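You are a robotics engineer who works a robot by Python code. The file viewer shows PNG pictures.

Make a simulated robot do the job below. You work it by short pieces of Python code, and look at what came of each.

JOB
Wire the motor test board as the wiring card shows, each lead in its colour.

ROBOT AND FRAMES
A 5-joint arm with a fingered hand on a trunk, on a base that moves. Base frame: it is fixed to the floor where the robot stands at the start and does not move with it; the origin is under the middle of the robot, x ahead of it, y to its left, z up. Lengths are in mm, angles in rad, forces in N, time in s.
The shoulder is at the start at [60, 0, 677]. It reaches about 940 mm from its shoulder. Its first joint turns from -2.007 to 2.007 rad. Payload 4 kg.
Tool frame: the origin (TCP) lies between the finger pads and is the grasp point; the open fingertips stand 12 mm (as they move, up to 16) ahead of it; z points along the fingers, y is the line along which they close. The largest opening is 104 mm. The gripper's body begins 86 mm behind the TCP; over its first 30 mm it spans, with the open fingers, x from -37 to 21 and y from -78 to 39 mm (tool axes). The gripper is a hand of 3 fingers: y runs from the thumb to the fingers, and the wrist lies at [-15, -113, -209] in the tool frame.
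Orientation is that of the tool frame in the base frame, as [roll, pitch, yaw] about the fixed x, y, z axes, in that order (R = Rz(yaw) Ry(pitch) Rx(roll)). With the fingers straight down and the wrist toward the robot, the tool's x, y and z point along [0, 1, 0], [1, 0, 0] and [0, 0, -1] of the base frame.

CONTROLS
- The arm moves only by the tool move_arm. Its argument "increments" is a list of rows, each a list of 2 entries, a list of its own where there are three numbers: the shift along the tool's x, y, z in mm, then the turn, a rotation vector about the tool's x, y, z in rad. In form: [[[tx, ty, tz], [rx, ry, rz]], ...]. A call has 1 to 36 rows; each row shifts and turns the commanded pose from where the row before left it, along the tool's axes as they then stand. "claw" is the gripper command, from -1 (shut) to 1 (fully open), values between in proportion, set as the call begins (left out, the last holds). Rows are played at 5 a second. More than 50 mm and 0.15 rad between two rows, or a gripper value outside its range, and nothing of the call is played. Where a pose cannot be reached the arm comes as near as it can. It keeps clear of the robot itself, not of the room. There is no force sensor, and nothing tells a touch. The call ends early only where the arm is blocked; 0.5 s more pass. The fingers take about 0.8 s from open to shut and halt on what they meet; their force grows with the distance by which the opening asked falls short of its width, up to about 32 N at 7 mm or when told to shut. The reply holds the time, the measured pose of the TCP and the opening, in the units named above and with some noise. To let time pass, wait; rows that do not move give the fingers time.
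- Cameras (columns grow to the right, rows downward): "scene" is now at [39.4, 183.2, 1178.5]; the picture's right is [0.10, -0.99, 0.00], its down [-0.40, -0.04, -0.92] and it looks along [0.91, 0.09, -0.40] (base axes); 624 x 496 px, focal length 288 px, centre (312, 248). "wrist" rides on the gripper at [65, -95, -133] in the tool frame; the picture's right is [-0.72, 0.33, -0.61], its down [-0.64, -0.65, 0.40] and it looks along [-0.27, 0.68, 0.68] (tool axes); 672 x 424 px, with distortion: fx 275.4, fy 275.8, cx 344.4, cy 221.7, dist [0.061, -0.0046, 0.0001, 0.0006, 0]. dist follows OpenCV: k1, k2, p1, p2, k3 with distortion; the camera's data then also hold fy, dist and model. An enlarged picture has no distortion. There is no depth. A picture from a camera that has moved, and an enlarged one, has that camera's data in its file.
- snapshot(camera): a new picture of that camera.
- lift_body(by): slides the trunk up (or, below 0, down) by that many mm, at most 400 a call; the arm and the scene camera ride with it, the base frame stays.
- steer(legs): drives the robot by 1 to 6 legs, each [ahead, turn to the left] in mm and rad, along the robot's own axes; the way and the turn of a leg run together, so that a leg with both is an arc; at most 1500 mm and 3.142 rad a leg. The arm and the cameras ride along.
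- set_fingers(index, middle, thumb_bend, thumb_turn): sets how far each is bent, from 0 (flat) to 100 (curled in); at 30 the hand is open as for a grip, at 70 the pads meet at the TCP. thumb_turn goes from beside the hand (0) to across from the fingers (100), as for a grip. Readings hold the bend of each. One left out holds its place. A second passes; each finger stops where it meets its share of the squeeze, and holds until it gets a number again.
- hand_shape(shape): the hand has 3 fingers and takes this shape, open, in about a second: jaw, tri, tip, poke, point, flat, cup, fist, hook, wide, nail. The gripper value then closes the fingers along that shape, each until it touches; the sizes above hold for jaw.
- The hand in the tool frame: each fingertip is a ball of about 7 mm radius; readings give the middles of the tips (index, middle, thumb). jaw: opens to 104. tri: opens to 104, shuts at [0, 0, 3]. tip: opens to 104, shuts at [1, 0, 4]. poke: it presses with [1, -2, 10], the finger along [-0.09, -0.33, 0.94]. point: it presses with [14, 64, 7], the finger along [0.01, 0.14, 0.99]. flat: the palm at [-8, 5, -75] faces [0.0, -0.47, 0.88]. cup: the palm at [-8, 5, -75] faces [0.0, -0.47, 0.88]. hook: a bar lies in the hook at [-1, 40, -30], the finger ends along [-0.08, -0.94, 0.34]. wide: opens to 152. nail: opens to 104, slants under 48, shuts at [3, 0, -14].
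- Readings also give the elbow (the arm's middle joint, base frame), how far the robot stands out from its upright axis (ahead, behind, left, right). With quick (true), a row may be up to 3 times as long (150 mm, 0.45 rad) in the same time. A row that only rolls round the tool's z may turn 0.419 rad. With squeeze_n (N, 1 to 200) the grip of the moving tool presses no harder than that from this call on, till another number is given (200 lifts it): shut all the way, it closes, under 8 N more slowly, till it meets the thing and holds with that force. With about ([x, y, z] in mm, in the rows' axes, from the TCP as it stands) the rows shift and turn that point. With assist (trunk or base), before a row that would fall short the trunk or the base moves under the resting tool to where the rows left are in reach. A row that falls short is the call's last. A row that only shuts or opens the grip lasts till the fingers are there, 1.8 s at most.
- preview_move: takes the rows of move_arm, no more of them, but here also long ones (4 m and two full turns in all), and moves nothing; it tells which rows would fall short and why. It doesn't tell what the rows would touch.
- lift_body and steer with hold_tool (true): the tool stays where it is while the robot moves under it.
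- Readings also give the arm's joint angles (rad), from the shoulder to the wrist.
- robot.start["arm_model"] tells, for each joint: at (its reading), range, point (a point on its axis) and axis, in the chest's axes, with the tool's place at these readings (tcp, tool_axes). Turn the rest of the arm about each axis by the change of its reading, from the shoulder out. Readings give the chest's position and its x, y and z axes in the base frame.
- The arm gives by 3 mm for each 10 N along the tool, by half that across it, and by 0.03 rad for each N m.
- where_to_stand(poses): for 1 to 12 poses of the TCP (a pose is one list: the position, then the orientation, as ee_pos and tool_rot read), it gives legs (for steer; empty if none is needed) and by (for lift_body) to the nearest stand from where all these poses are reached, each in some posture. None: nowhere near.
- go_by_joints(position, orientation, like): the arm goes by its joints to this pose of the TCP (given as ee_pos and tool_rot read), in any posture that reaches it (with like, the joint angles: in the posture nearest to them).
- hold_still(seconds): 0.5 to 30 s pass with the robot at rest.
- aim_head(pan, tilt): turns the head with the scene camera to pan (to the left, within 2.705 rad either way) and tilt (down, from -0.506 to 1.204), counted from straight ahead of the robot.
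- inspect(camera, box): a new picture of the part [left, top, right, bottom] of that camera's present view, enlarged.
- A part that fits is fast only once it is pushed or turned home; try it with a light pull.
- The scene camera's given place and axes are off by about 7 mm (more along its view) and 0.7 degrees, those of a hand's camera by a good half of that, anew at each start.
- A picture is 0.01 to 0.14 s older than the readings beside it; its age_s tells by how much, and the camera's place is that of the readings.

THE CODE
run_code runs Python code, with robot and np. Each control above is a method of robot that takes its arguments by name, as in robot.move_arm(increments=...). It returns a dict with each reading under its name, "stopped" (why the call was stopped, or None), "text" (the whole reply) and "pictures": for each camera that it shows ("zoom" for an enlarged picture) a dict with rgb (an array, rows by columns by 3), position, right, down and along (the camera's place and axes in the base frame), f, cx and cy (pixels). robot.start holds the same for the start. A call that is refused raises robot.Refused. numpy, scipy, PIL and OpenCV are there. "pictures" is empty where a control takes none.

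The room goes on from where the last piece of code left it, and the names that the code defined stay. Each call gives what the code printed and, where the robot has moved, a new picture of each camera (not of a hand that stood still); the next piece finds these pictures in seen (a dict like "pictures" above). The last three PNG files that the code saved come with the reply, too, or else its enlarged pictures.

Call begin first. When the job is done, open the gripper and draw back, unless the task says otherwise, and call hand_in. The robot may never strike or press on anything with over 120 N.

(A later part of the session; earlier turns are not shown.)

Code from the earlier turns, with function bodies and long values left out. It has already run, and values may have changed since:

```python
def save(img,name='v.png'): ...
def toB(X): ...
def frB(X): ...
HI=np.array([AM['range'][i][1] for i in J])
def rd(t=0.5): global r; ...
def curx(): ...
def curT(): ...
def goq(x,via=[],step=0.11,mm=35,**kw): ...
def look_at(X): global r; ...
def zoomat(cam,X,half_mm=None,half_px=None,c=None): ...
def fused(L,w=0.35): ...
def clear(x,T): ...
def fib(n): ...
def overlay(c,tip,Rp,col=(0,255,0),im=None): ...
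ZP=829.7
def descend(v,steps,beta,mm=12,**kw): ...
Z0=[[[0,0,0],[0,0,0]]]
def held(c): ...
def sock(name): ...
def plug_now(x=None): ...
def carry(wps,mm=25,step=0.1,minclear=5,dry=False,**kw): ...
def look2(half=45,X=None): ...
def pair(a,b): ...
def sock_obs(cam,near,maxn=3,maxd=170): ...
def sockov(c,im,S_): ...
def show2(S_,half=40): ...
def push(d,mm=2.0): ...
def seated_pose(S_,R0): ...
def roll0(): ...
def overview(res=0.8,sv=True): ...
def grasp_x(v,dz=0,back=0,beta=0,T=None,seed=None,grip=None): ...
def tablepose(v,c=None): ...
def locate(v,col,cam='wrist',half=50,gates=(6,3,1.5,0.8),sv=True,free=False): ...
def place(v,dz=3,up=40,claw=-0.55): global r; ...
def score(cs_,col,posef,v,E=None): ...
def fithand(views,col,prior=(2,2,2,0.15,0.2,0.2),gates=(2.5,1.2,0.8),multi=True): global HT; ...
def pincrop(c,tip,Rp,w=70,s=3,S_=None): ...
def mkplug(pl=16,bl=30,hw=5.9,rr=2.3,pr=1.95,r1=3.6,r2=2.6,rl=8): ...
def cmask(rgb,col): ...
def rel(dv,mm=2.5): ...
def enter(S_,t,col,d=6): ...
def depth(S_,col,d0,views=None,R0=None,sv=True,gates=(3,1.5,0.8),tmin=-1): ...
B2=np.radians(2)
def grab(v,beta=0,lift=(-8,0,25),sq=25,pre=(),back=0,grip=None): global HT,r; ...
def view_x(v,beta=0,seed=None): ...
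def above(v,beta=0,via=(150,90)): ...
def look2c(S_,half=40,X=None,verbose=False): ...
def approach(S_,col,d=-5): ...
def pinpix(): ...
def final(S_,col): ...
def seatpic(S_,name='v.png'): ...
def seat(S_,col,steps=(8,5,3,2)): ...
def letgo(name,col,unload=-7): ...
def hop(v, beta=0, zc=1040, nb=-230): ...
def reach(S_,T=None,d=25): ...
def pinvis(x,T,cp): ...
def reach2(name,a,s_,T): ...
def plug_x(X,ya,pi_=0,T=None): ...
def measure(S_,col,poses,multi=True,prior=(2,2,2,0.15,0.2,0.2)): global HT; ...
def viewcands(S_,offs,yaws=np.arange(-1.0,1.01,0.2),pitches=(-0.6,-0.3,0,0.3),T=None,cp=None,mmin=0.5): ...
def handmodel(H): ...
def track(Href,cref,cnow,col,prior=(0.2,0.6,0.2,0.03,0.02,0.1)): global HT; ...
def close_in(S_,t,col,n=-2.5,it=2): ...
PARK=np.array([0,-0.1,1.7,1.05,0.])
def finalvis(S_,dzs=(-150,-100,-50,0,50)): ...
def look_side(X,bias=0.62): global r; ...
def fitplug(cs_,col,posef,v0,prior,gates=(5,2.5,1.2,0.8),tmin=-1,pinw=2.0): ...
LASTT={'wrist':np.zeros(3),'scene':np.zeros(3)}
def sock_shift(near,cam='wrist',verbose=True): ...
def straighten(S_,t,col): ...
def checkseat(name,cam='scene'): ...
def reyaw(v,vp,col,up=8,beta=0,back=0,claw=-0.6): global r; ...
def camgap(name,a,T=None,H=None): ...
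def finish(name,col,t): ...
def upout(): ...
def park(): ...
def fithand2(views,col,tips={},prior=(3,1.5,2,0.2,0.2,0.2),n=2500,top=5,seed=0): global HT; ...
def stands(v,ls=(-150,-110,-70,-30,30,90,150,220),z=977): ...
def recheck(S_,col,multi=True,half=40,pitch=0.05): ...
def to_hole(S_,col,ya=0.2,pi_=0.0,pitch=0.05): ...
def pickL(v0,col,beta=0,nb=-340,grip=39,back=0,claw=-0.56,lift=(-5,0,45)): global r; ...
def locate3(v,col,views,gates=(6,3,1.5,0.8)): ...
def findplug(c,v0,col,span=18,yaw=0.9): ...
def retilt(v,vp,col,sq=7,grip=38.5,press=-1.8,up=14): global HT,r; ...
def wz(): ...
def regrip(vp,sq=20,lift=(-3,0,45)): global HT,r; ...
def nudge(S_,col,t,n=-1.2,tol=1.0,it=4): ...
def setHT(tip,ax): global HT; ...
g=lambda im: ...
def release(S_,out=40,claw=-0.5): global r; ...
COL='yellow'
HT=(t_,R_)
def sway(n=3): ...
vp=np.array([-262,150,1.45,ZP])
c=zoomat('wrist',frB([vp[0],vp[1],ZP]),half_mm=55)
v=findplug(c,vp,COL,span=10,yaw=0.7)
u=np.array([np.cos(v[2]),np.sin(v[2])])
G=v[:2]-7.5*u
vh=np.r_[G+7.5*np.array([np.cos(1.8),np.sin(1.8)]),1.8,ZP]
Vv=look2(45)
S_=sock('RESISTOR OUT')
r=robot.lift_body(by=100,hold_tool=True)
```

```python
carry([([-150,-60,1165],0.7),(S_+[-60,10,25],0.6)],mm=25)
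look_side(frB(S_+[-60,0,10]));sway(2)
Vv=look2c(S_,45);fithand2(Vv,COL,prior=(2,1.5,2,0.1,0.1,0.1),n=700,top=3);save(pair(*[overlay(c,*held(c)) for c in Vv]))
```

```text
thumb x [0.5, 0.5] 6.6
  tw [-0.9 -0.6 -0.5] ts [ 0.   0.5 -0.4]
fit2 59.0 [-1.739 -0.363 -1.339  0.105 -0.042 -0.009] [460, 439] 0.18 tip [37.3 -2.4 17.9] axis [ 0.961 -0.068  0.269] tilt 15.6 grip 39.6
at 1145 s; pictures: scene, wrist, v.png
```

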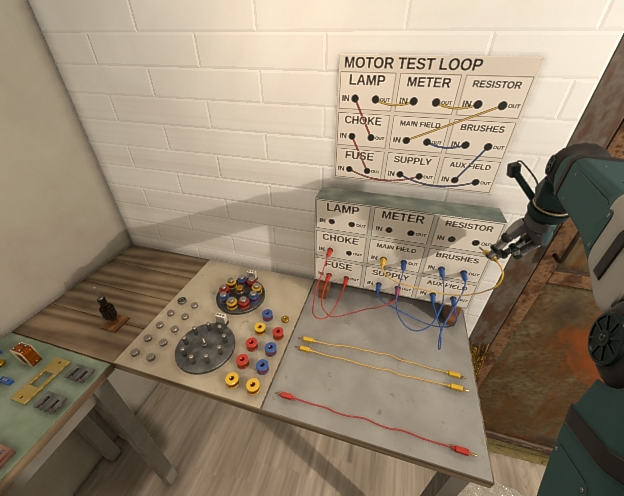

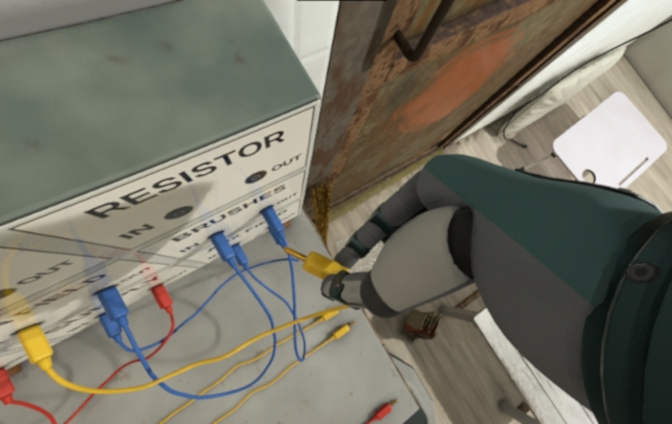

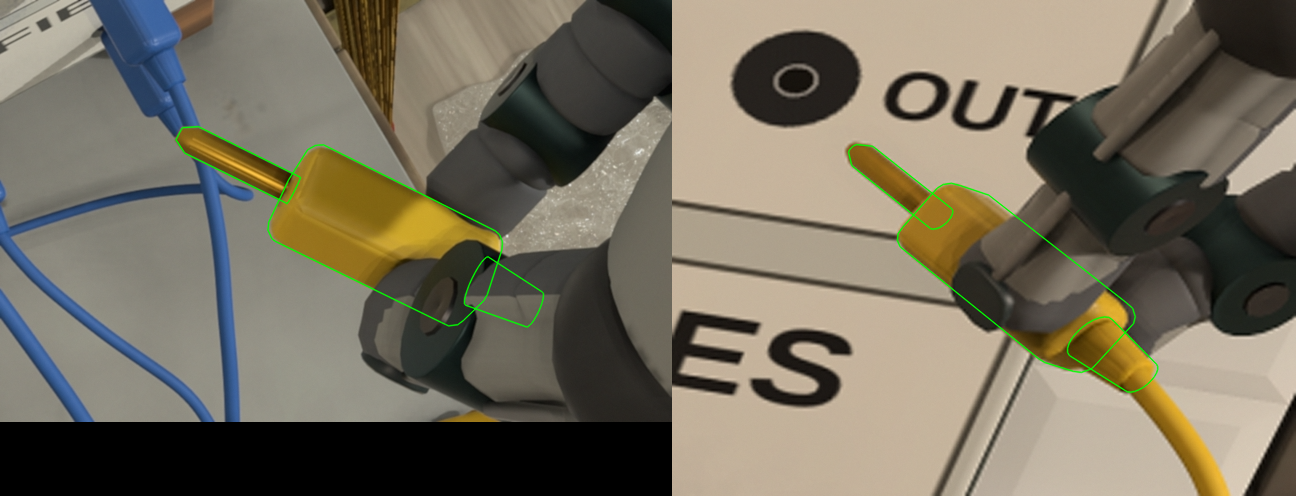

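```python
t=LASTT['wrist'].copy()
carry([(S_+t+[-22,0,3],0.35,0.05),(S_+t+[-8,0,0],0.3,0.08)],mm=7,minclear=2)
t,Vv=recheck(S_,COL,pitch=0.03)
save(np.hstack([pincrop(c,*held(c),w=190,s=2,S_=S_) for c in Vv]))
```

```text
wrist [] shift [-0.86 -0.56 -0.47]
  tw [-0.9 -0.6 -0.5] ts [ 0.   0.5 -0.4]
fit2 47.5 [-0.03   0.192  0.339 -0.078 -0.005 -0.018] [517, 311] 0.21 tip [37.5 -2.  17.3] axis [ 0.963 -0.051  0.264] tilt 15.3 grip 39.6
tip-sock [-7.4 -0.6  1.8] [0.28  0.083]
at 1148 s; pictures: scene, wrist, v.png
```

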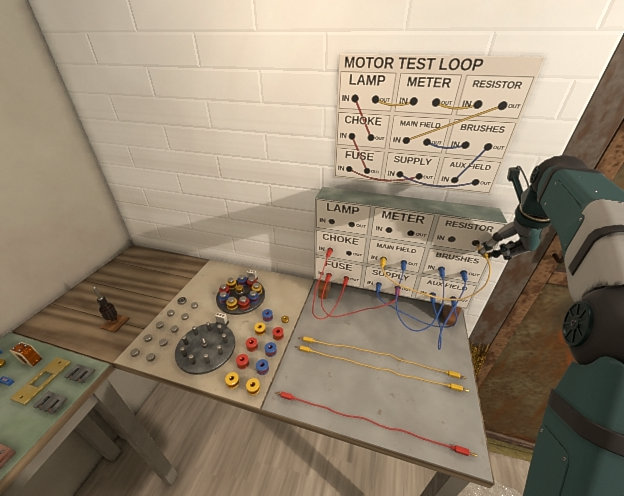

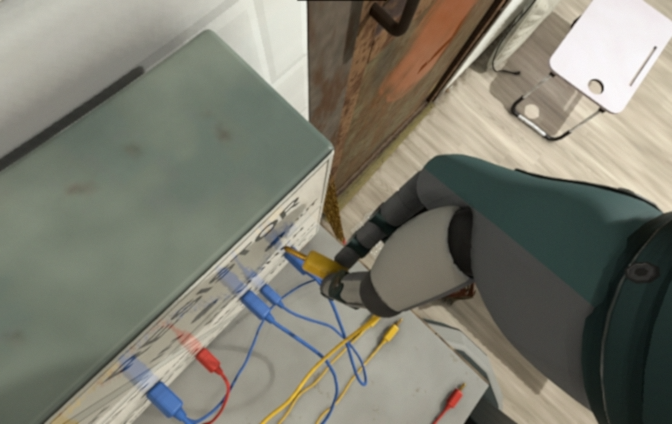

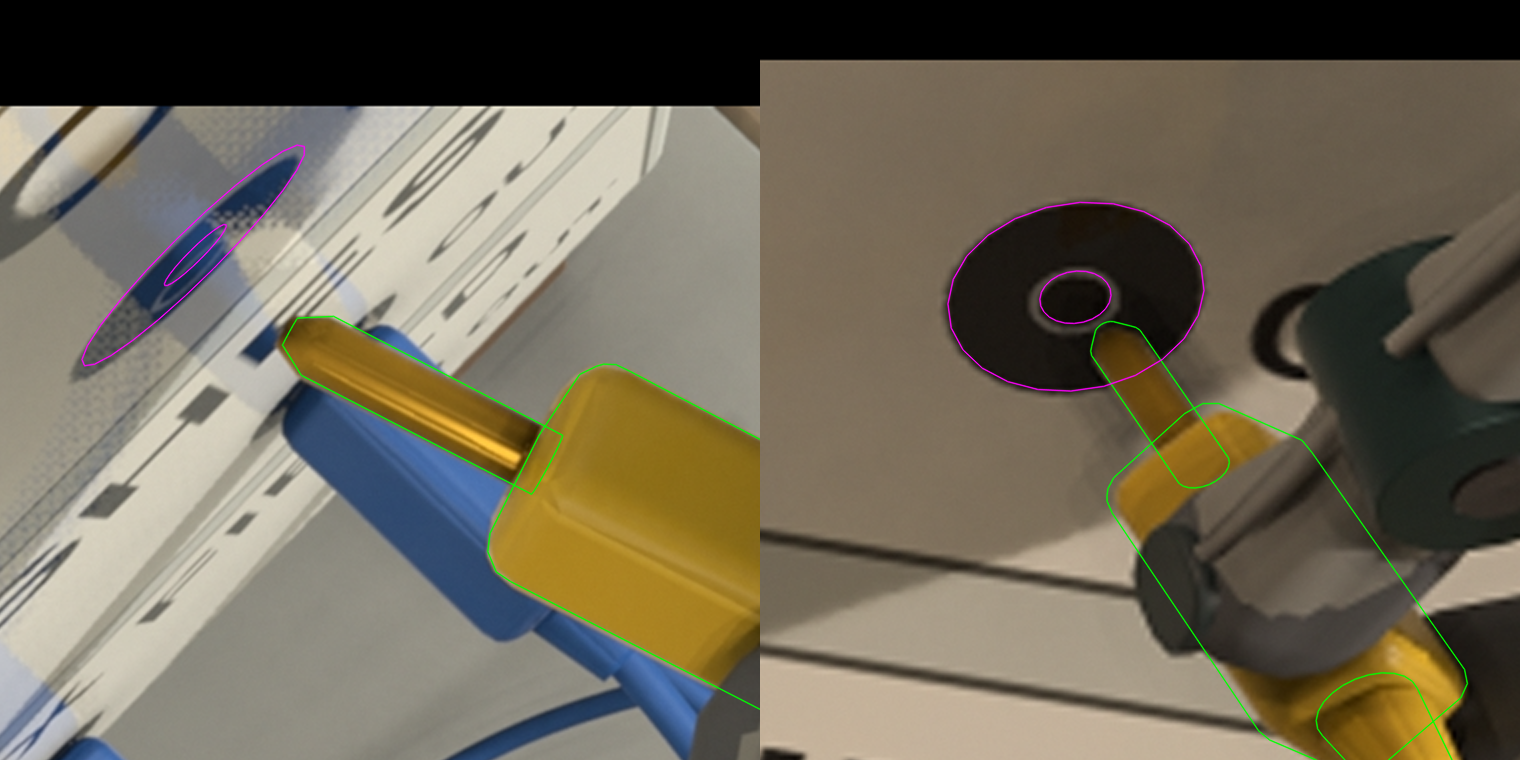

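```python
off=plug_now()[0]-S_-t;rel(np.array([-2.0,0.4,0])-off,mm=1.5)
t,Vv=recheck(S_,COL,multi=False,pitch=0.02)
save(np.hstack([pincrop(c,*held(c),w=120,s=3,S_=S_) for c in Vv]))
```

```text
wrist [] shift [-0.86 -0.56 -0.47]
  tw [-0.9 -0.6 -0.5] ts [ 0.   0.5 -0.4]
fit [-0.196 -0.244  0.1    0.074  0.015 -0.009] [522, 310] 0.19 tip [37.2 -1.3 17.7] axis [ 0.96  -0.04   0.278] tilt 16.1 cam front 14.9
tip-sock [-1.8  0.3 -0.6] [0.278 0.065]
at 1149 s; pictures: scene, wrist, v.png
```

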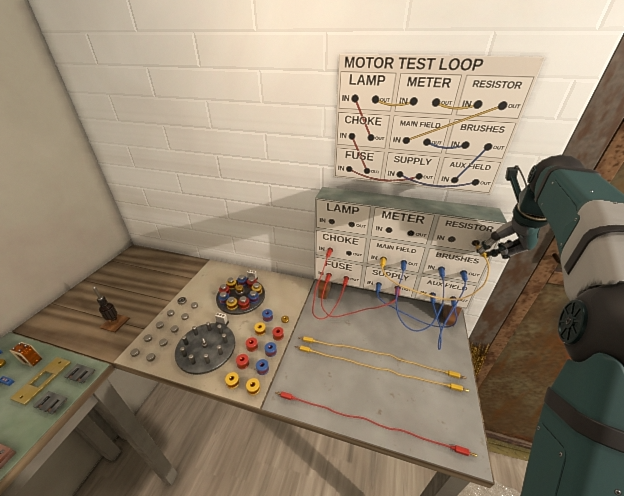

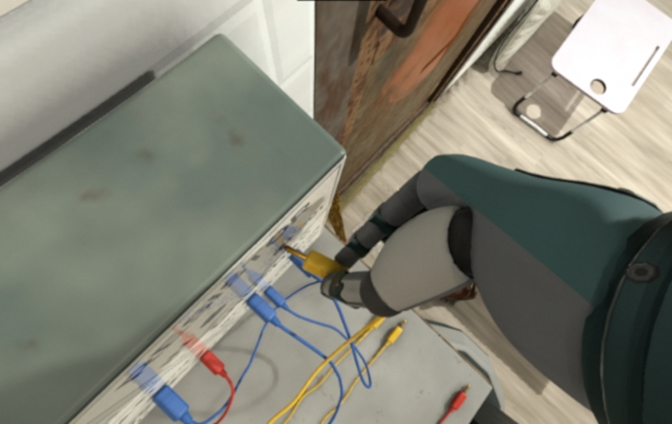

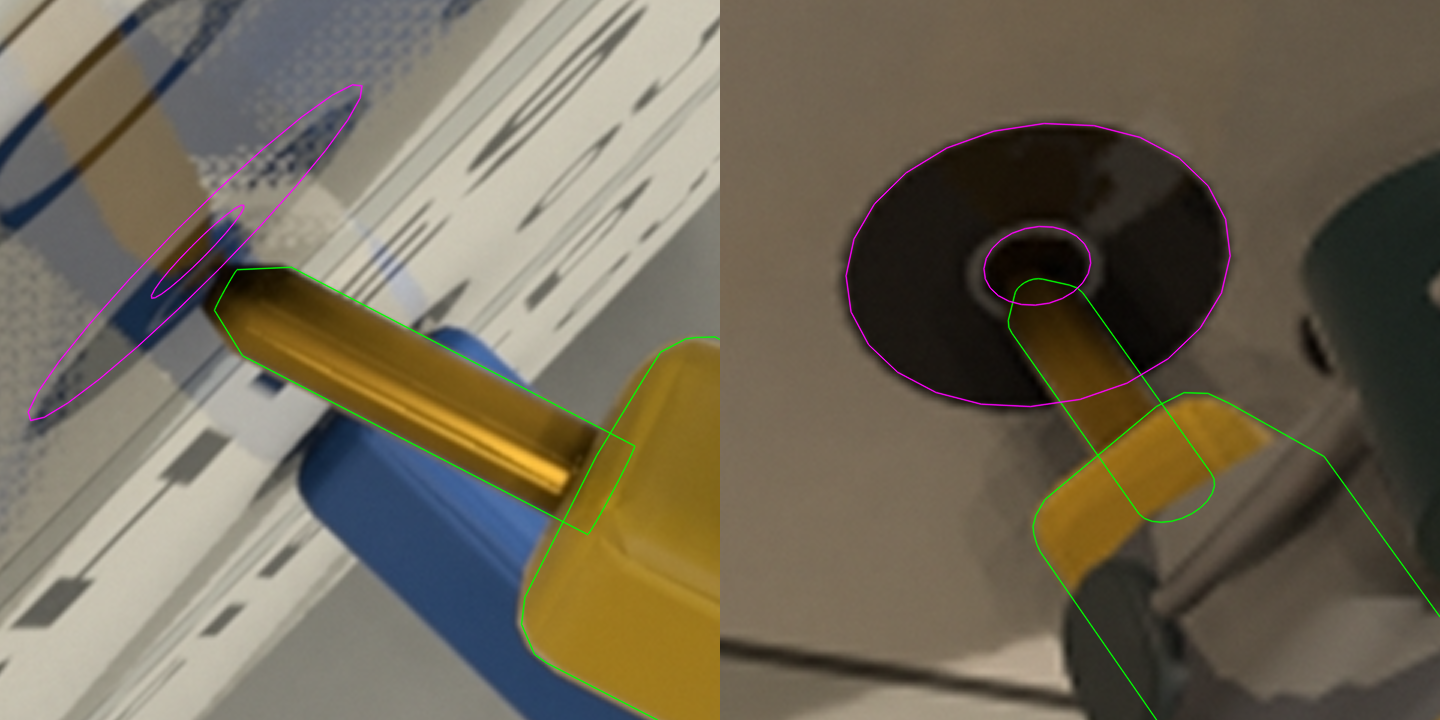

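```python
d=straighten(S_,t,COL)
```

```text
entered [ 5.1 -0.7 -0.8] [ 0.002 -0.005] 5.7
depth [ 3.59 -0.87 -0.03 -0.13 -0.02  0.02] [461, 130] 0.2
at 1153 s; pictures: scene, wrist, v.png
```

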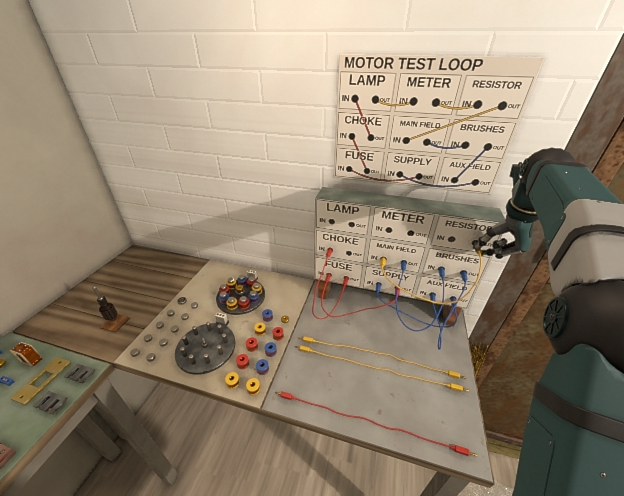

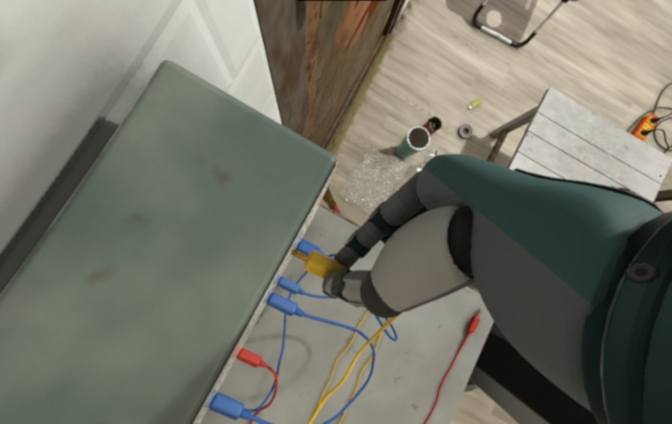

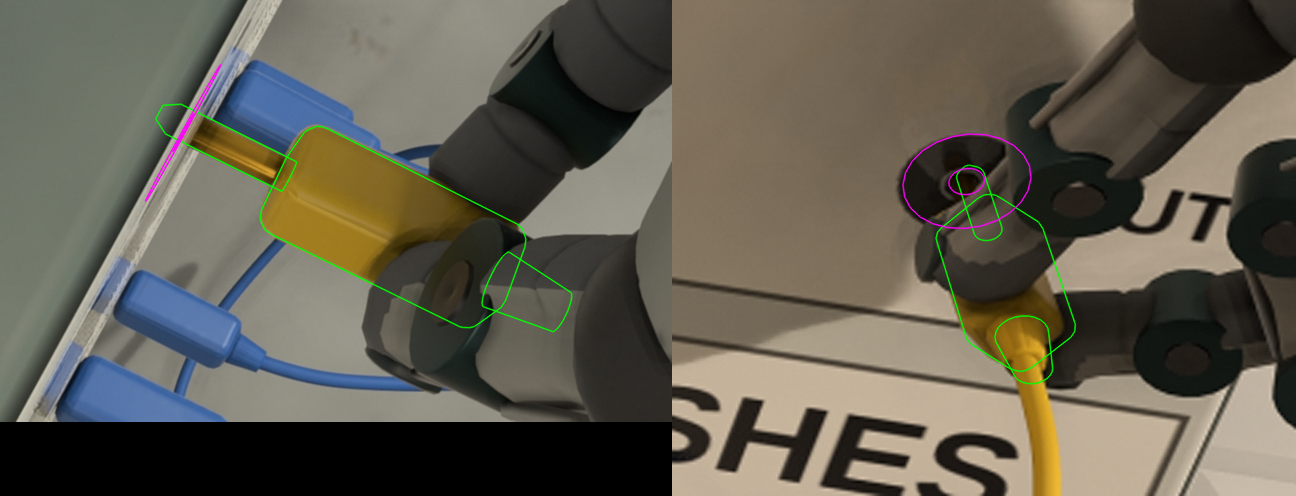

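```python
d=seat(S_,COL,(8,5,3,2))
```

```text
push 8 -> [11.  -1.1 -0.2] 0.003 -0.006 5.6 [1.2, 10.1, 4.2] [-0.3, -10.4, 2.0]
push 5 -> [13.9 -1.  -0.5] 0.003 -0.008 5.5 [1.2, 10.1, 4.2] [-1.4, -9.8, 1.7]
push 3 -> [17.5 -0.7 -0. ] 0.004 -0.008 5.6 [1.2, 10.1, 4.2] [-1.4, -9.8, 1.7]
push 2 -> [17.7 -0.7  0.1] 0.003 -0.01 5.6 [1.2, 10.1, 4.2] [-1.4, -9.8, 1.7]
depth [15.77 -0.85 -0.09 -0.08  0.   -0.  ] [228, 113] 0.2
at 1158 s; pictures: scene, wrist, v.png
```

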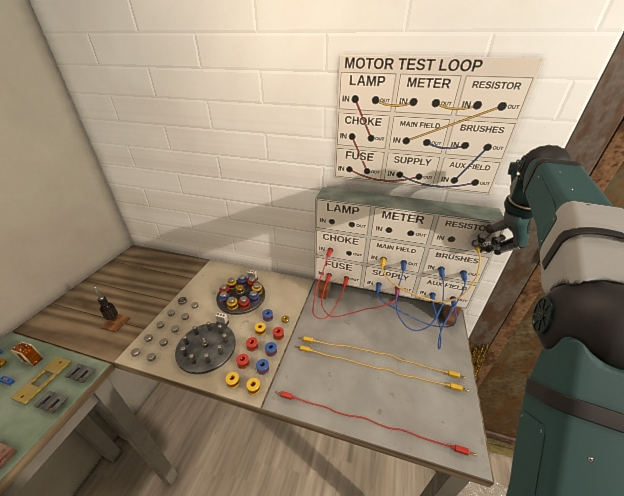

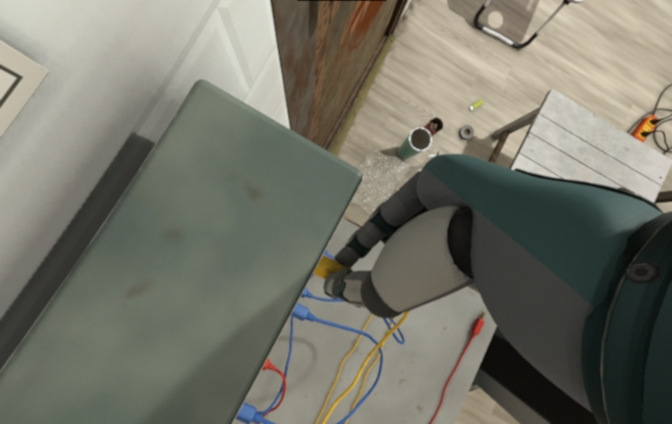

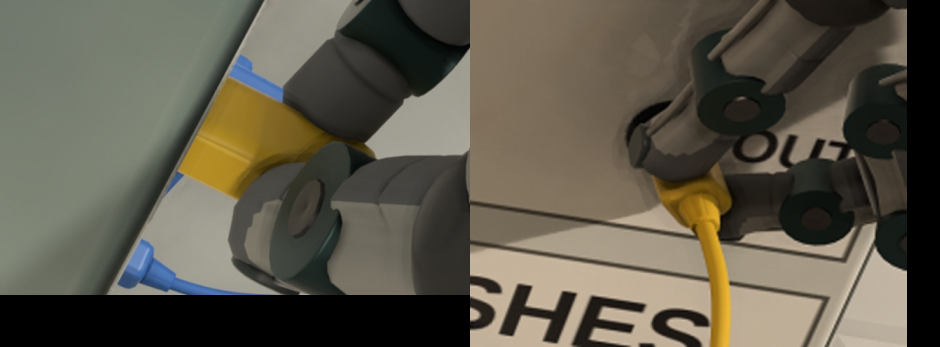

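```python
letgo('RESISTOR OUT',COL)
```

```text
push -7 -> [15.9 -0.5 -1.6] 0.004 -0.003 5.6 [1.2, 10.1, 4.2] [2.0, -9.9, 3.3]
open 27.4 [[0.6, 21.4, 4.4], [-8.8, -3.8, -48.7], [0.3, -20.8, 3.2]] tip
wrist [] shift [-0.86 -0.56 -0.47]
  tw [-0.9 -0.6 -0.5] ts [ 0.   0.5 -0.3]
depth [15.93  0.03  0.06  0.07  0.    0.  ] [320, 144] 0.17
at 1164 s; pictures: scene, wrist, a.png
```

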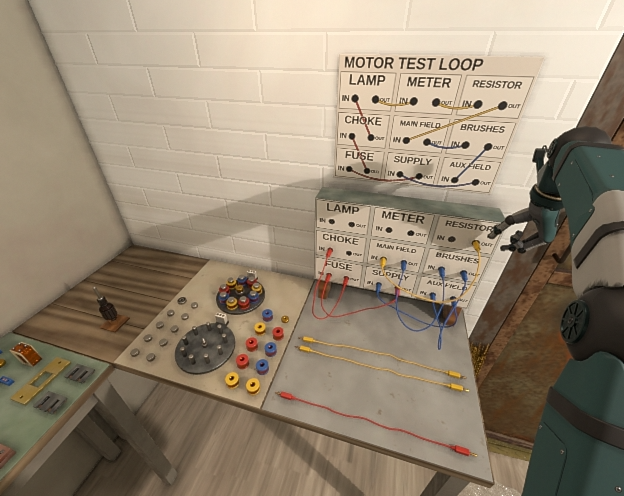

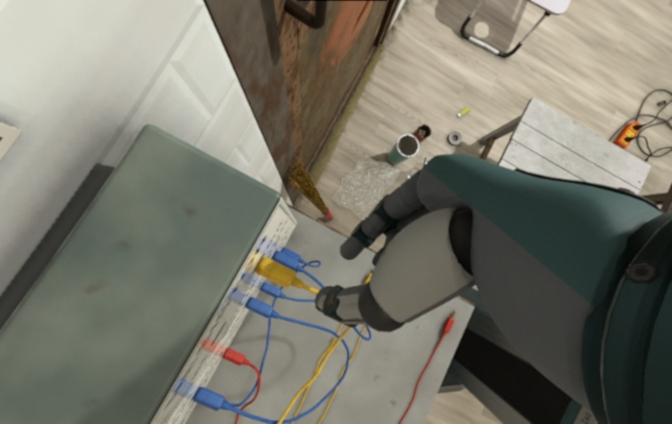

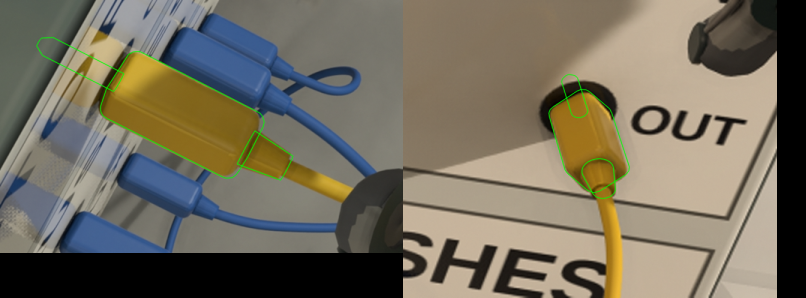

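```python
upout();goq(PARK,minclear=25);print(PARK,toB(fused(r)[0]))
r=robot.lift_body(by=-100);rd();print(r['chest position'],toB(fused(r)[0]))
COL='red';look_at(frB([-300,150,830]));rd()
v,c=locate(np.array([-355,212,np.pi/2,ZP]),COL,'scene',gates=(8,4,2,0.8))
print(grasp_x(v),grasp_x(v,0,0,-B2));print(reach2('CHOKE OUT',45,1,curT()))
```

```text
[ 0.   -0.1   1.7   1.05  0.  ] [-228.761 -139.167 1221.26 ]
[218.1, -100.4, 977.7] [-228.355 -138.56  1120.947]
plug scene [-354.066  212.309    1.569  829.7  ] [471] 0.16
(array([-0.77 ,  0.281,  2.543, -0.672,  1.052]), np.float64(0.0023790122248188873), 46.51991729697176, 1) (array([-0.77 ,  0.259,  2.522, -0.579,  1.051]), np.float64(0.0025803987108986384), 44.52556258942053, 1)
ok (1.39,0.65)
at 1174 s; pictures: scene, wrist, v.png
```

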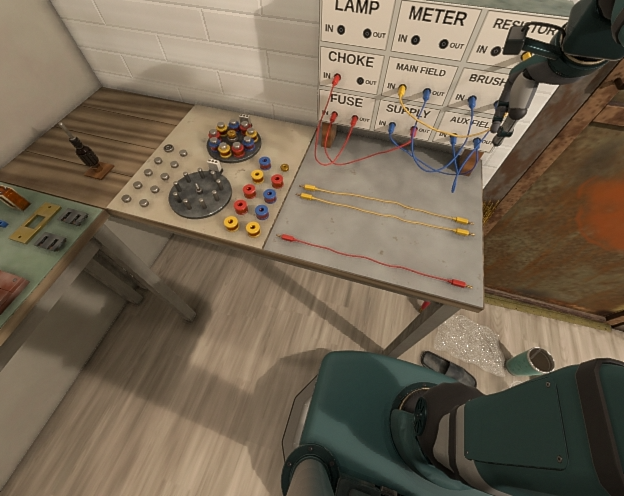

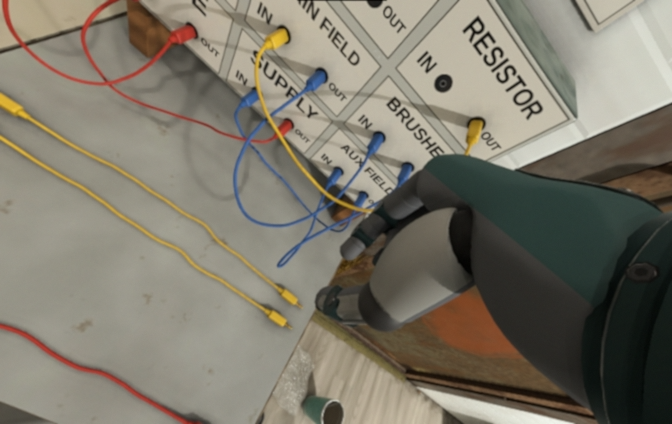

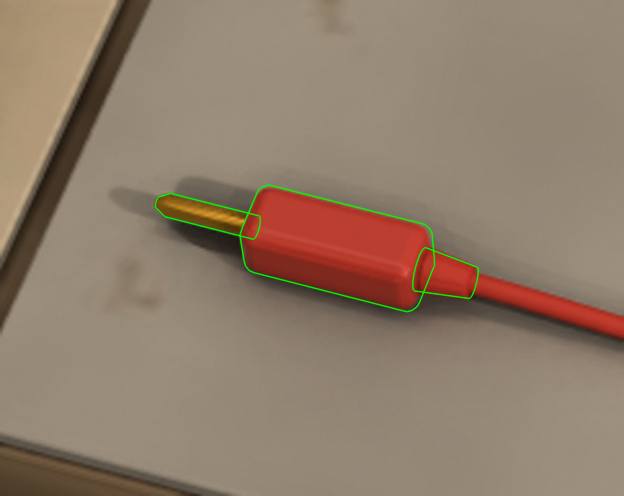

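```python
r=robot.move_arm(increments=Z0,claw=-0.54)
vh=v.copy();vh[2]+=0.05
x=grasp_x(vh)[0];print(x,HI,clear(x,curT()))
hop(vh,0,nb=-360);v1,c=locate(v,COL,sv=False);assert np.hypot(*(v1-v)[:2])<4
v=v*0.4+v1*0.6;vh=v.copy();vh[2]+=0.05
grab(vh,0,lift=(3,0,45),grip=38)
sway(2)
Vv=look2(45);save(pair(*[overlay(c,*held(c)) for c in Vv]))
```

```text
[-0.771  0.248  2.508 -0.539  0.967] [1.955 2.705 2.566 2.007 3.002] (13.0, 'table', 4)
grasp [-0.77  0.25  2.51 -0.54  0.97] e 0.0 tilt 41.1 side 1 (13.0, 'table', 4)
plug wrist [-353.317  211.3      1.57   829.7  ] [512] 0.18
pinch [-354.6  204.1  836.1] err [-1.3 -0.6 -1. ] ee err [-2.  -1.4 -0.8]
pinch [-353.4  204.2  833.8] err [-0.1 -0.5  0.7] ee err [-0.6 -0.4  1.5]
shut 9.3 [1.5, 10.2, 3.4] [-0.1, -11.2, 2.7] [-353.4  204.2  833.8]
lifted 10.3 axis [0.755 0.    0.656]
thumb x [0.5, 0.5] 10.3
at 1190 s; pictures: scene, wrist, v.png
```

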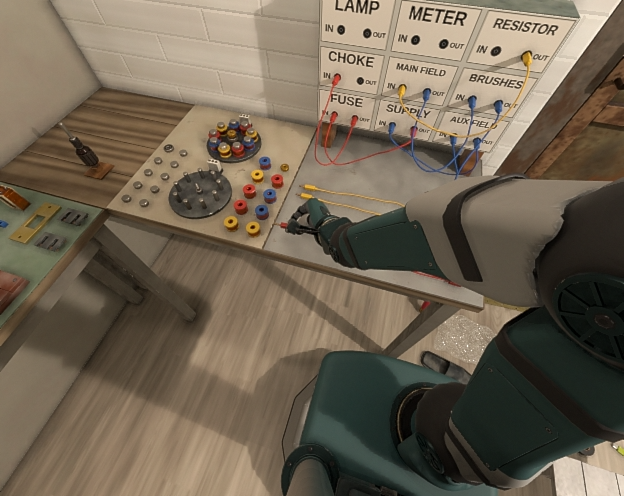

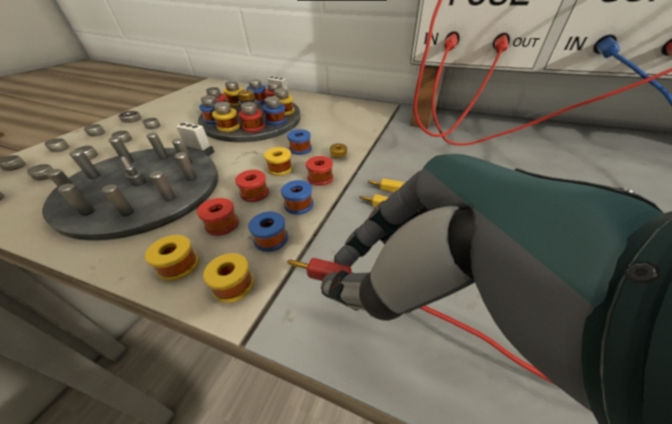

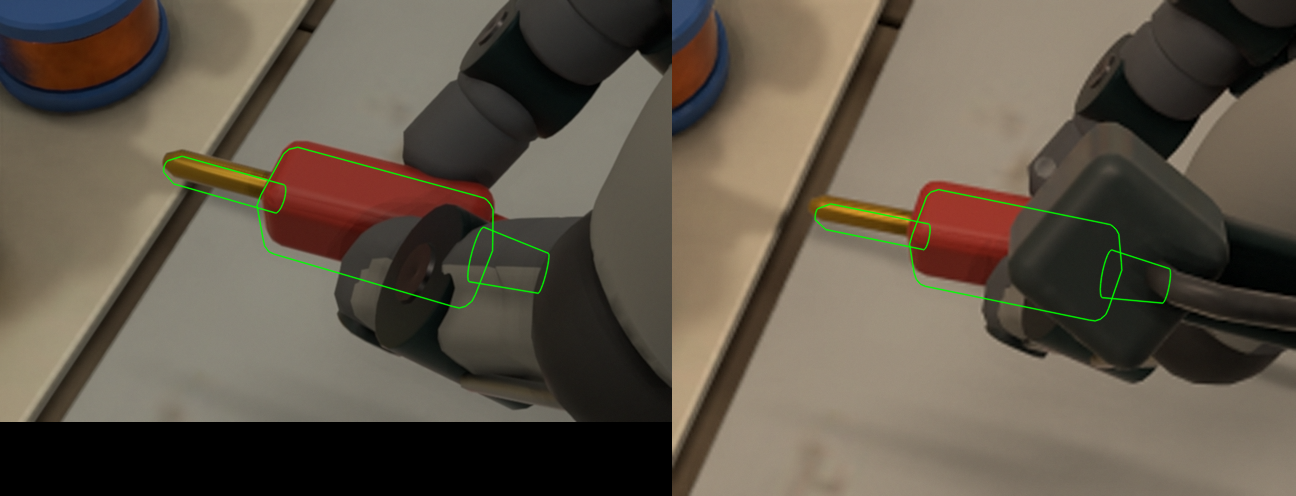

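```python
fithand2(Vv,COL,prior=(2,1.5,2,0.1,0.1,0.1),n=600,top=3)
S_=sock('CHOKE OUT');print(plug_now())
W=[([-300,215,930],1.4),([-170,190,1050],0.9),([-120,245,1085],0.9)]
carry(W,mm=25,dry=True);carry(W,mm=25)
look_side(frB(S_+[-60,0,10]),0.3)
c=zoomat('scene',frB([-200,40,900]),half_mm=300);save(c['rgb'])
```

```text
fit2 45.5 [ 1.022 -2.304 -0.428 -0.131 -0.01   0.025] [410, 326] 0.23 tip [27.3  0.3 32.5] axis [ 0.76  -0.025  0.649] tilt 40.5 grip 39.5
(array([-351.946,  243.597,  874.014]), 1.6425860982146878, 0.007032947149948666)
[-0.556  0.303  1.401  0.873  1.659]
rows 16 clear (58.1, 'table', 8) tcp n max -144 z min 880
at 1196 s; pictures: scene, wrist, v.png
```

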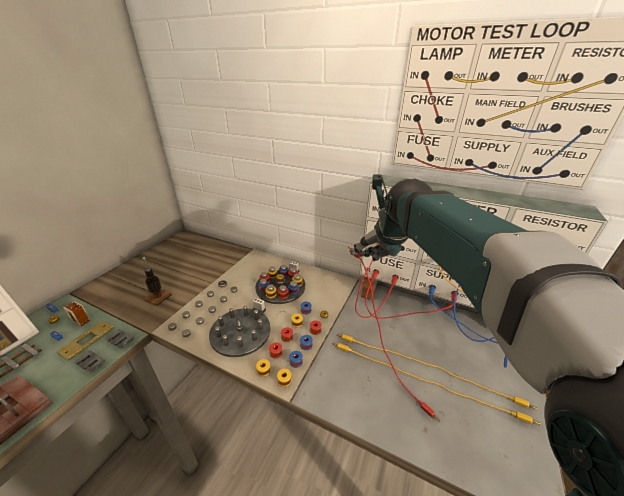

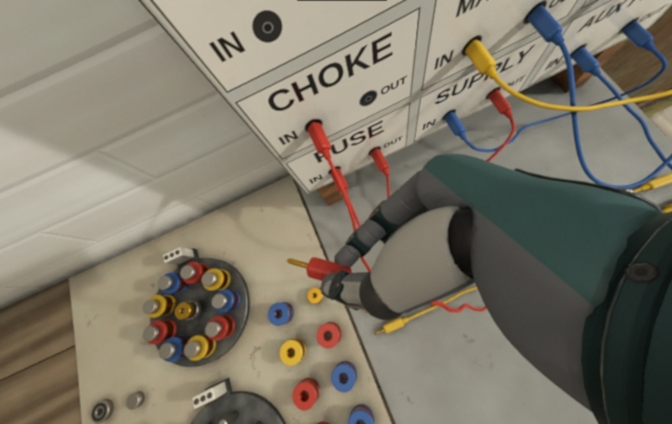

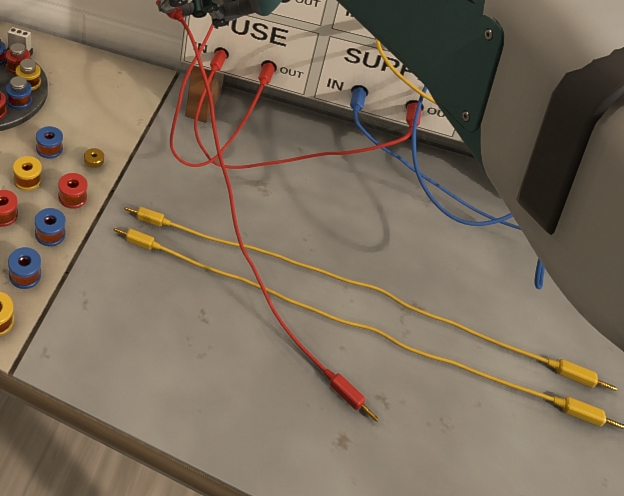

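```python
carry([([-90,190,1090],0.7),(S_+[-50,5,30],0.6)],mm=20)
look_side(frB(S_+[-50,0,10]),0.3);sway(2)
Vv=look2c(S_,45);fithand2(Vv,COL,prior=(2,1.5,2,0.1,0.1,0.1),n=700,top=3);save(pair(*[overlay(c,*held(c)) for c in Vv]))
print(reach(S_),camgap('CHOKE OUT',0,H=HT))
```

```text
thumb x [0.5, 0.5] 10.7
  tw [ 0.1  0.2 -0.6] ts [ 0.1  0.4 -0.1]
fit2 42.3 [-1.204  1.27   2.295  0.01  -0.023 -0.013] [415, 241] 0.21 tip [28.4 -0.8 29.4] axis [ 0.776 -0.015  0.631] tilt 39.1 grip 38.2
(array([-0.39,  0.5 ,  1.26,  0.82,  2.49]), np.float64(0.0), (13.4, 'board', 7)) (np.float64(37.5), array([ -38.,   45., 1206.]))
at 1201 s; pictures: scene, wrist, v.png
```

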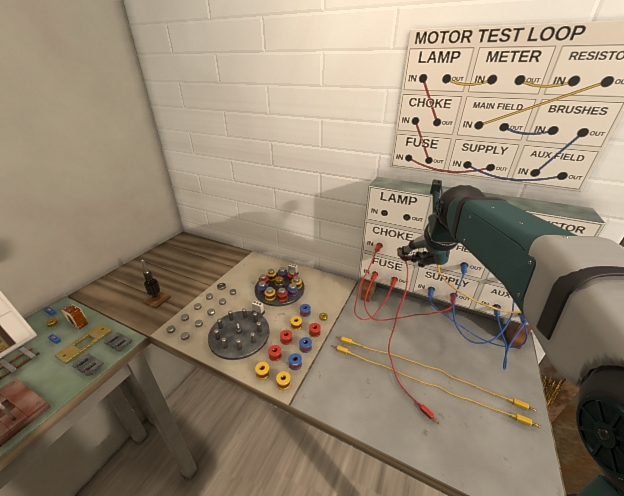

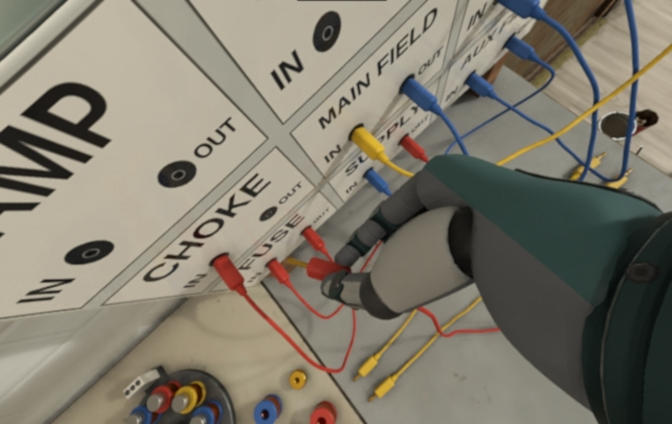

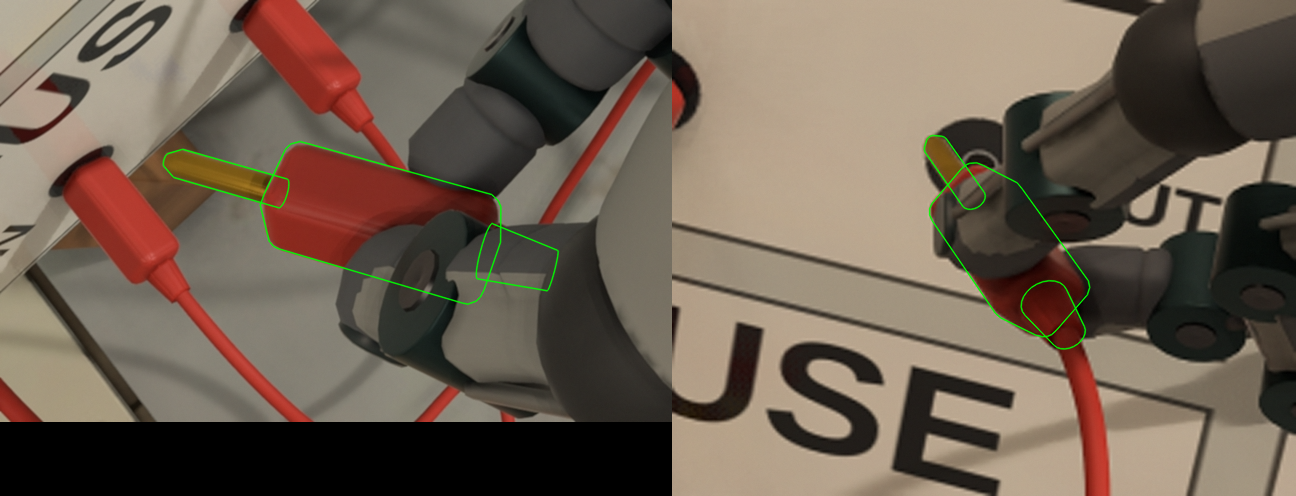

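```python
t,Vv=to_hole(S_,COL,ya=0.0,pi_=0.0,pitch=0.005)
save(np.hstack([pincrop(c,*held(c),w=190,s=2,S_=S_) for c in Vv]))
```

```text
tw [ 0.2  0.7 -0.3] ts [ 0.1  0.4 -0.1]
fit2 34.1 [-0.222  0.44  -0.042  0.156  0.003 -0.007] [412, 120] 0.22 tip [28.1 -0.9 29.4] axis [ 0.774 -0.008  0.633] tilt 39.3 grip 38.0
tip-sock [-7.4 -0.6  1. ] [-0.003 -0.006]
  tw [ 0.  -0.2 -1.1] ts [ 0.   0.4 -0.1]
fit2 34.4 [ 0.188  0.039 -0.063  0.044  0.003 -0.004] [441, 113] 0.21 tip [28.1 -0.8 29.7] axis [ 0.772 -0.003  0.635] tilt 39.4 grip 38.2
tip-sock [-1.8 -0.  -0.6] [-0.004 -0.013]
at 1206 s; pictures: scene, wrist, v.png
```

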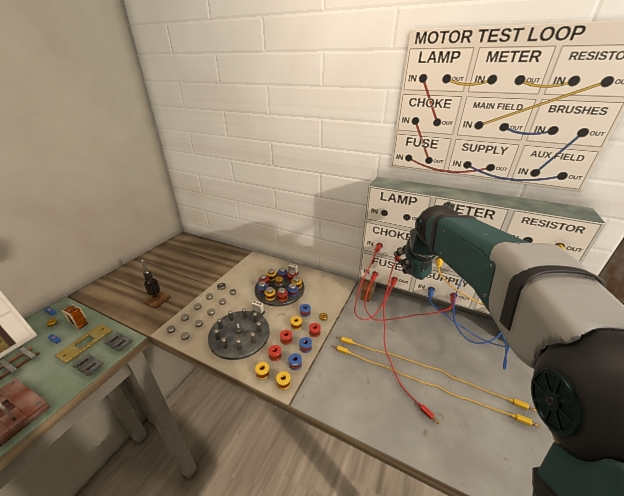

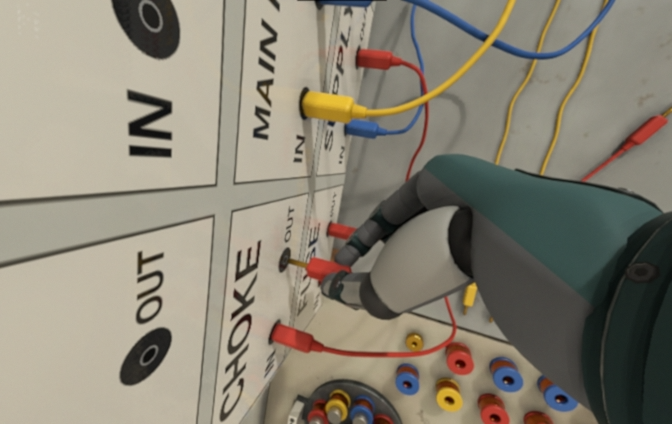

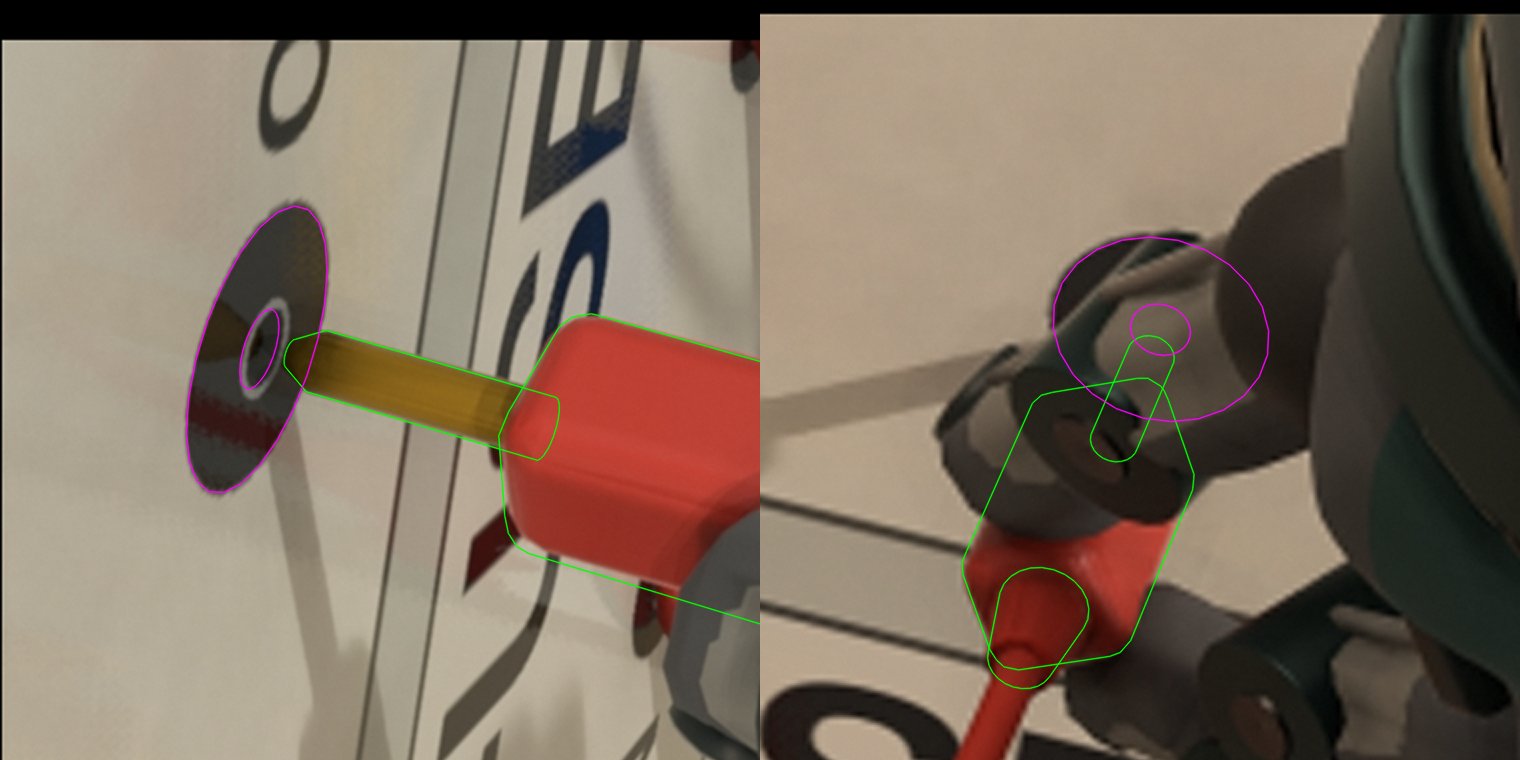

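```python
ok=finish('CHOKE OUT',COL,t);print(ok)
```

```text
entered [ 6.   0.3 -0.7] [ 0.005 -0.001] 8.6
depth [ 4.91 -0.2  -0.55  0.   -0.02 -0.  ] [372, 112] 0.26
push 8 -> [11.4 -0.5  0.3] 0.003 -0.001 8.5 [0.7, 10.4, 3.4] [-0.9, -9.8, 2.3]
push 5 -> [15.9 -0.5  0.6] 0.002 -0.003 8.5 [0.7, 10.4, 3.4] [-0.9, -9.8, 2.3]
push 3 -> [16.9 -1.1  1. ] 0.003 -0.004 8.5 [0.7, 10.4, 3.4] [-1.0, -9.4, 2.1]
push 2.3 -> [18.9 -0.9  0.9] 0.001 -0.005 9.0 [0.7, 10.4, 3.4] [-2.4, -10.2, 1.0]
depth [17.21 -0.4  -0.46 -0.14 -0.01 -0.  ] [146, 94] 0.22
push -7 -> [17.1 -1.4  0.4] 0.002 -0.002 9.0 [0.7, 10.4, 3.4] [-1.1, -9.9, 2.6]
open 27.2 [[0.0, 20.8, 3.3], [-8.3, -3.4, -47.9], [-0.2, -20.7, 3.0]] tip
  tw [-0.2 -0.6 -0.8] ts [ 0.   0.4 -0.1]
depth [16.25 -0.02 -0.23 -0.17 -0.01  0.01] [326, 126] 0.2
True
at 1220 s; pictures: scene, wrist, v.png, a.png
```

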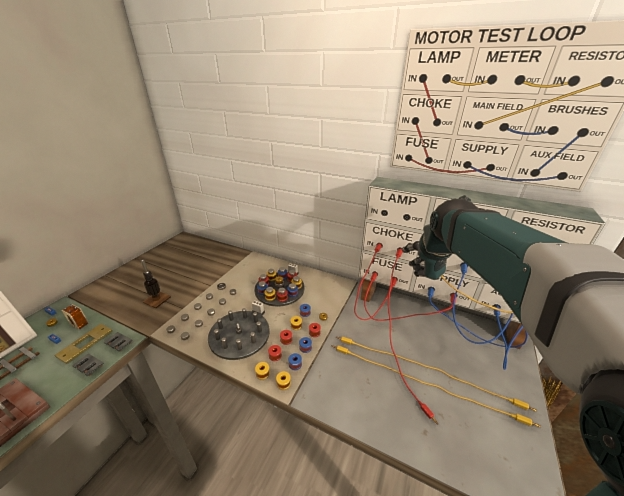

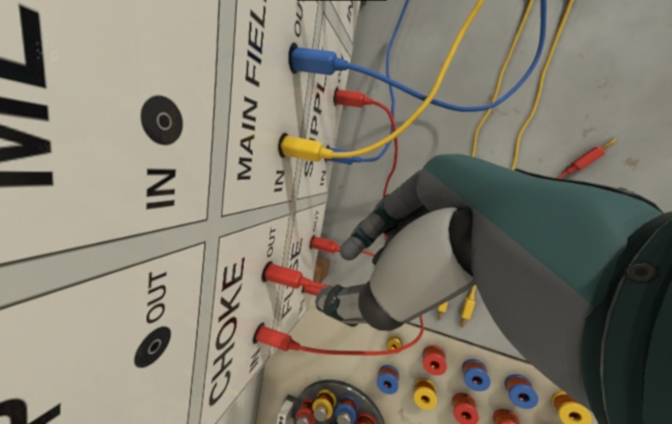

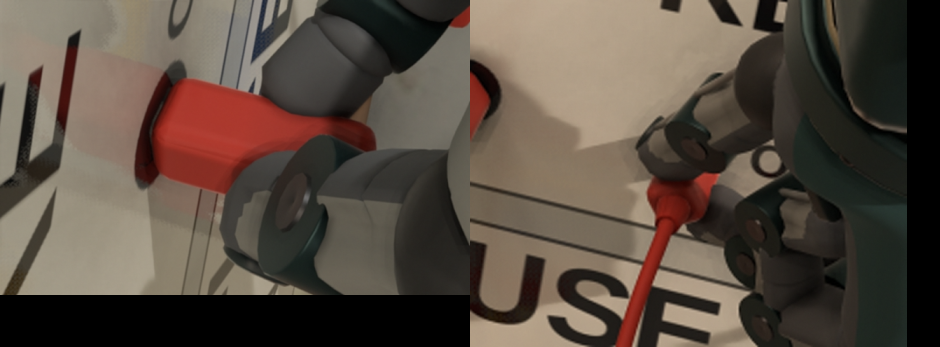

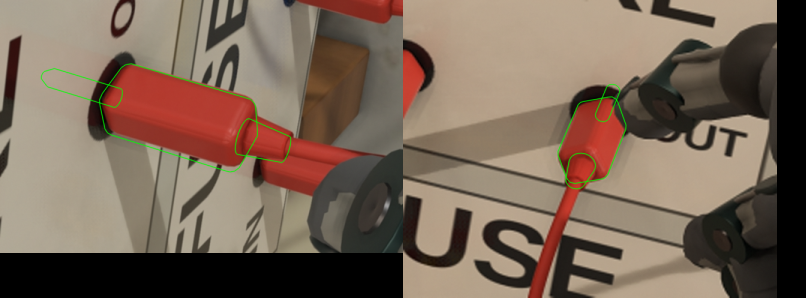

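```python
upout();goq(PARK,minclear=25);c=overview()
```

```text
at 1229 s; pictures: scene, wrist, v.png
```

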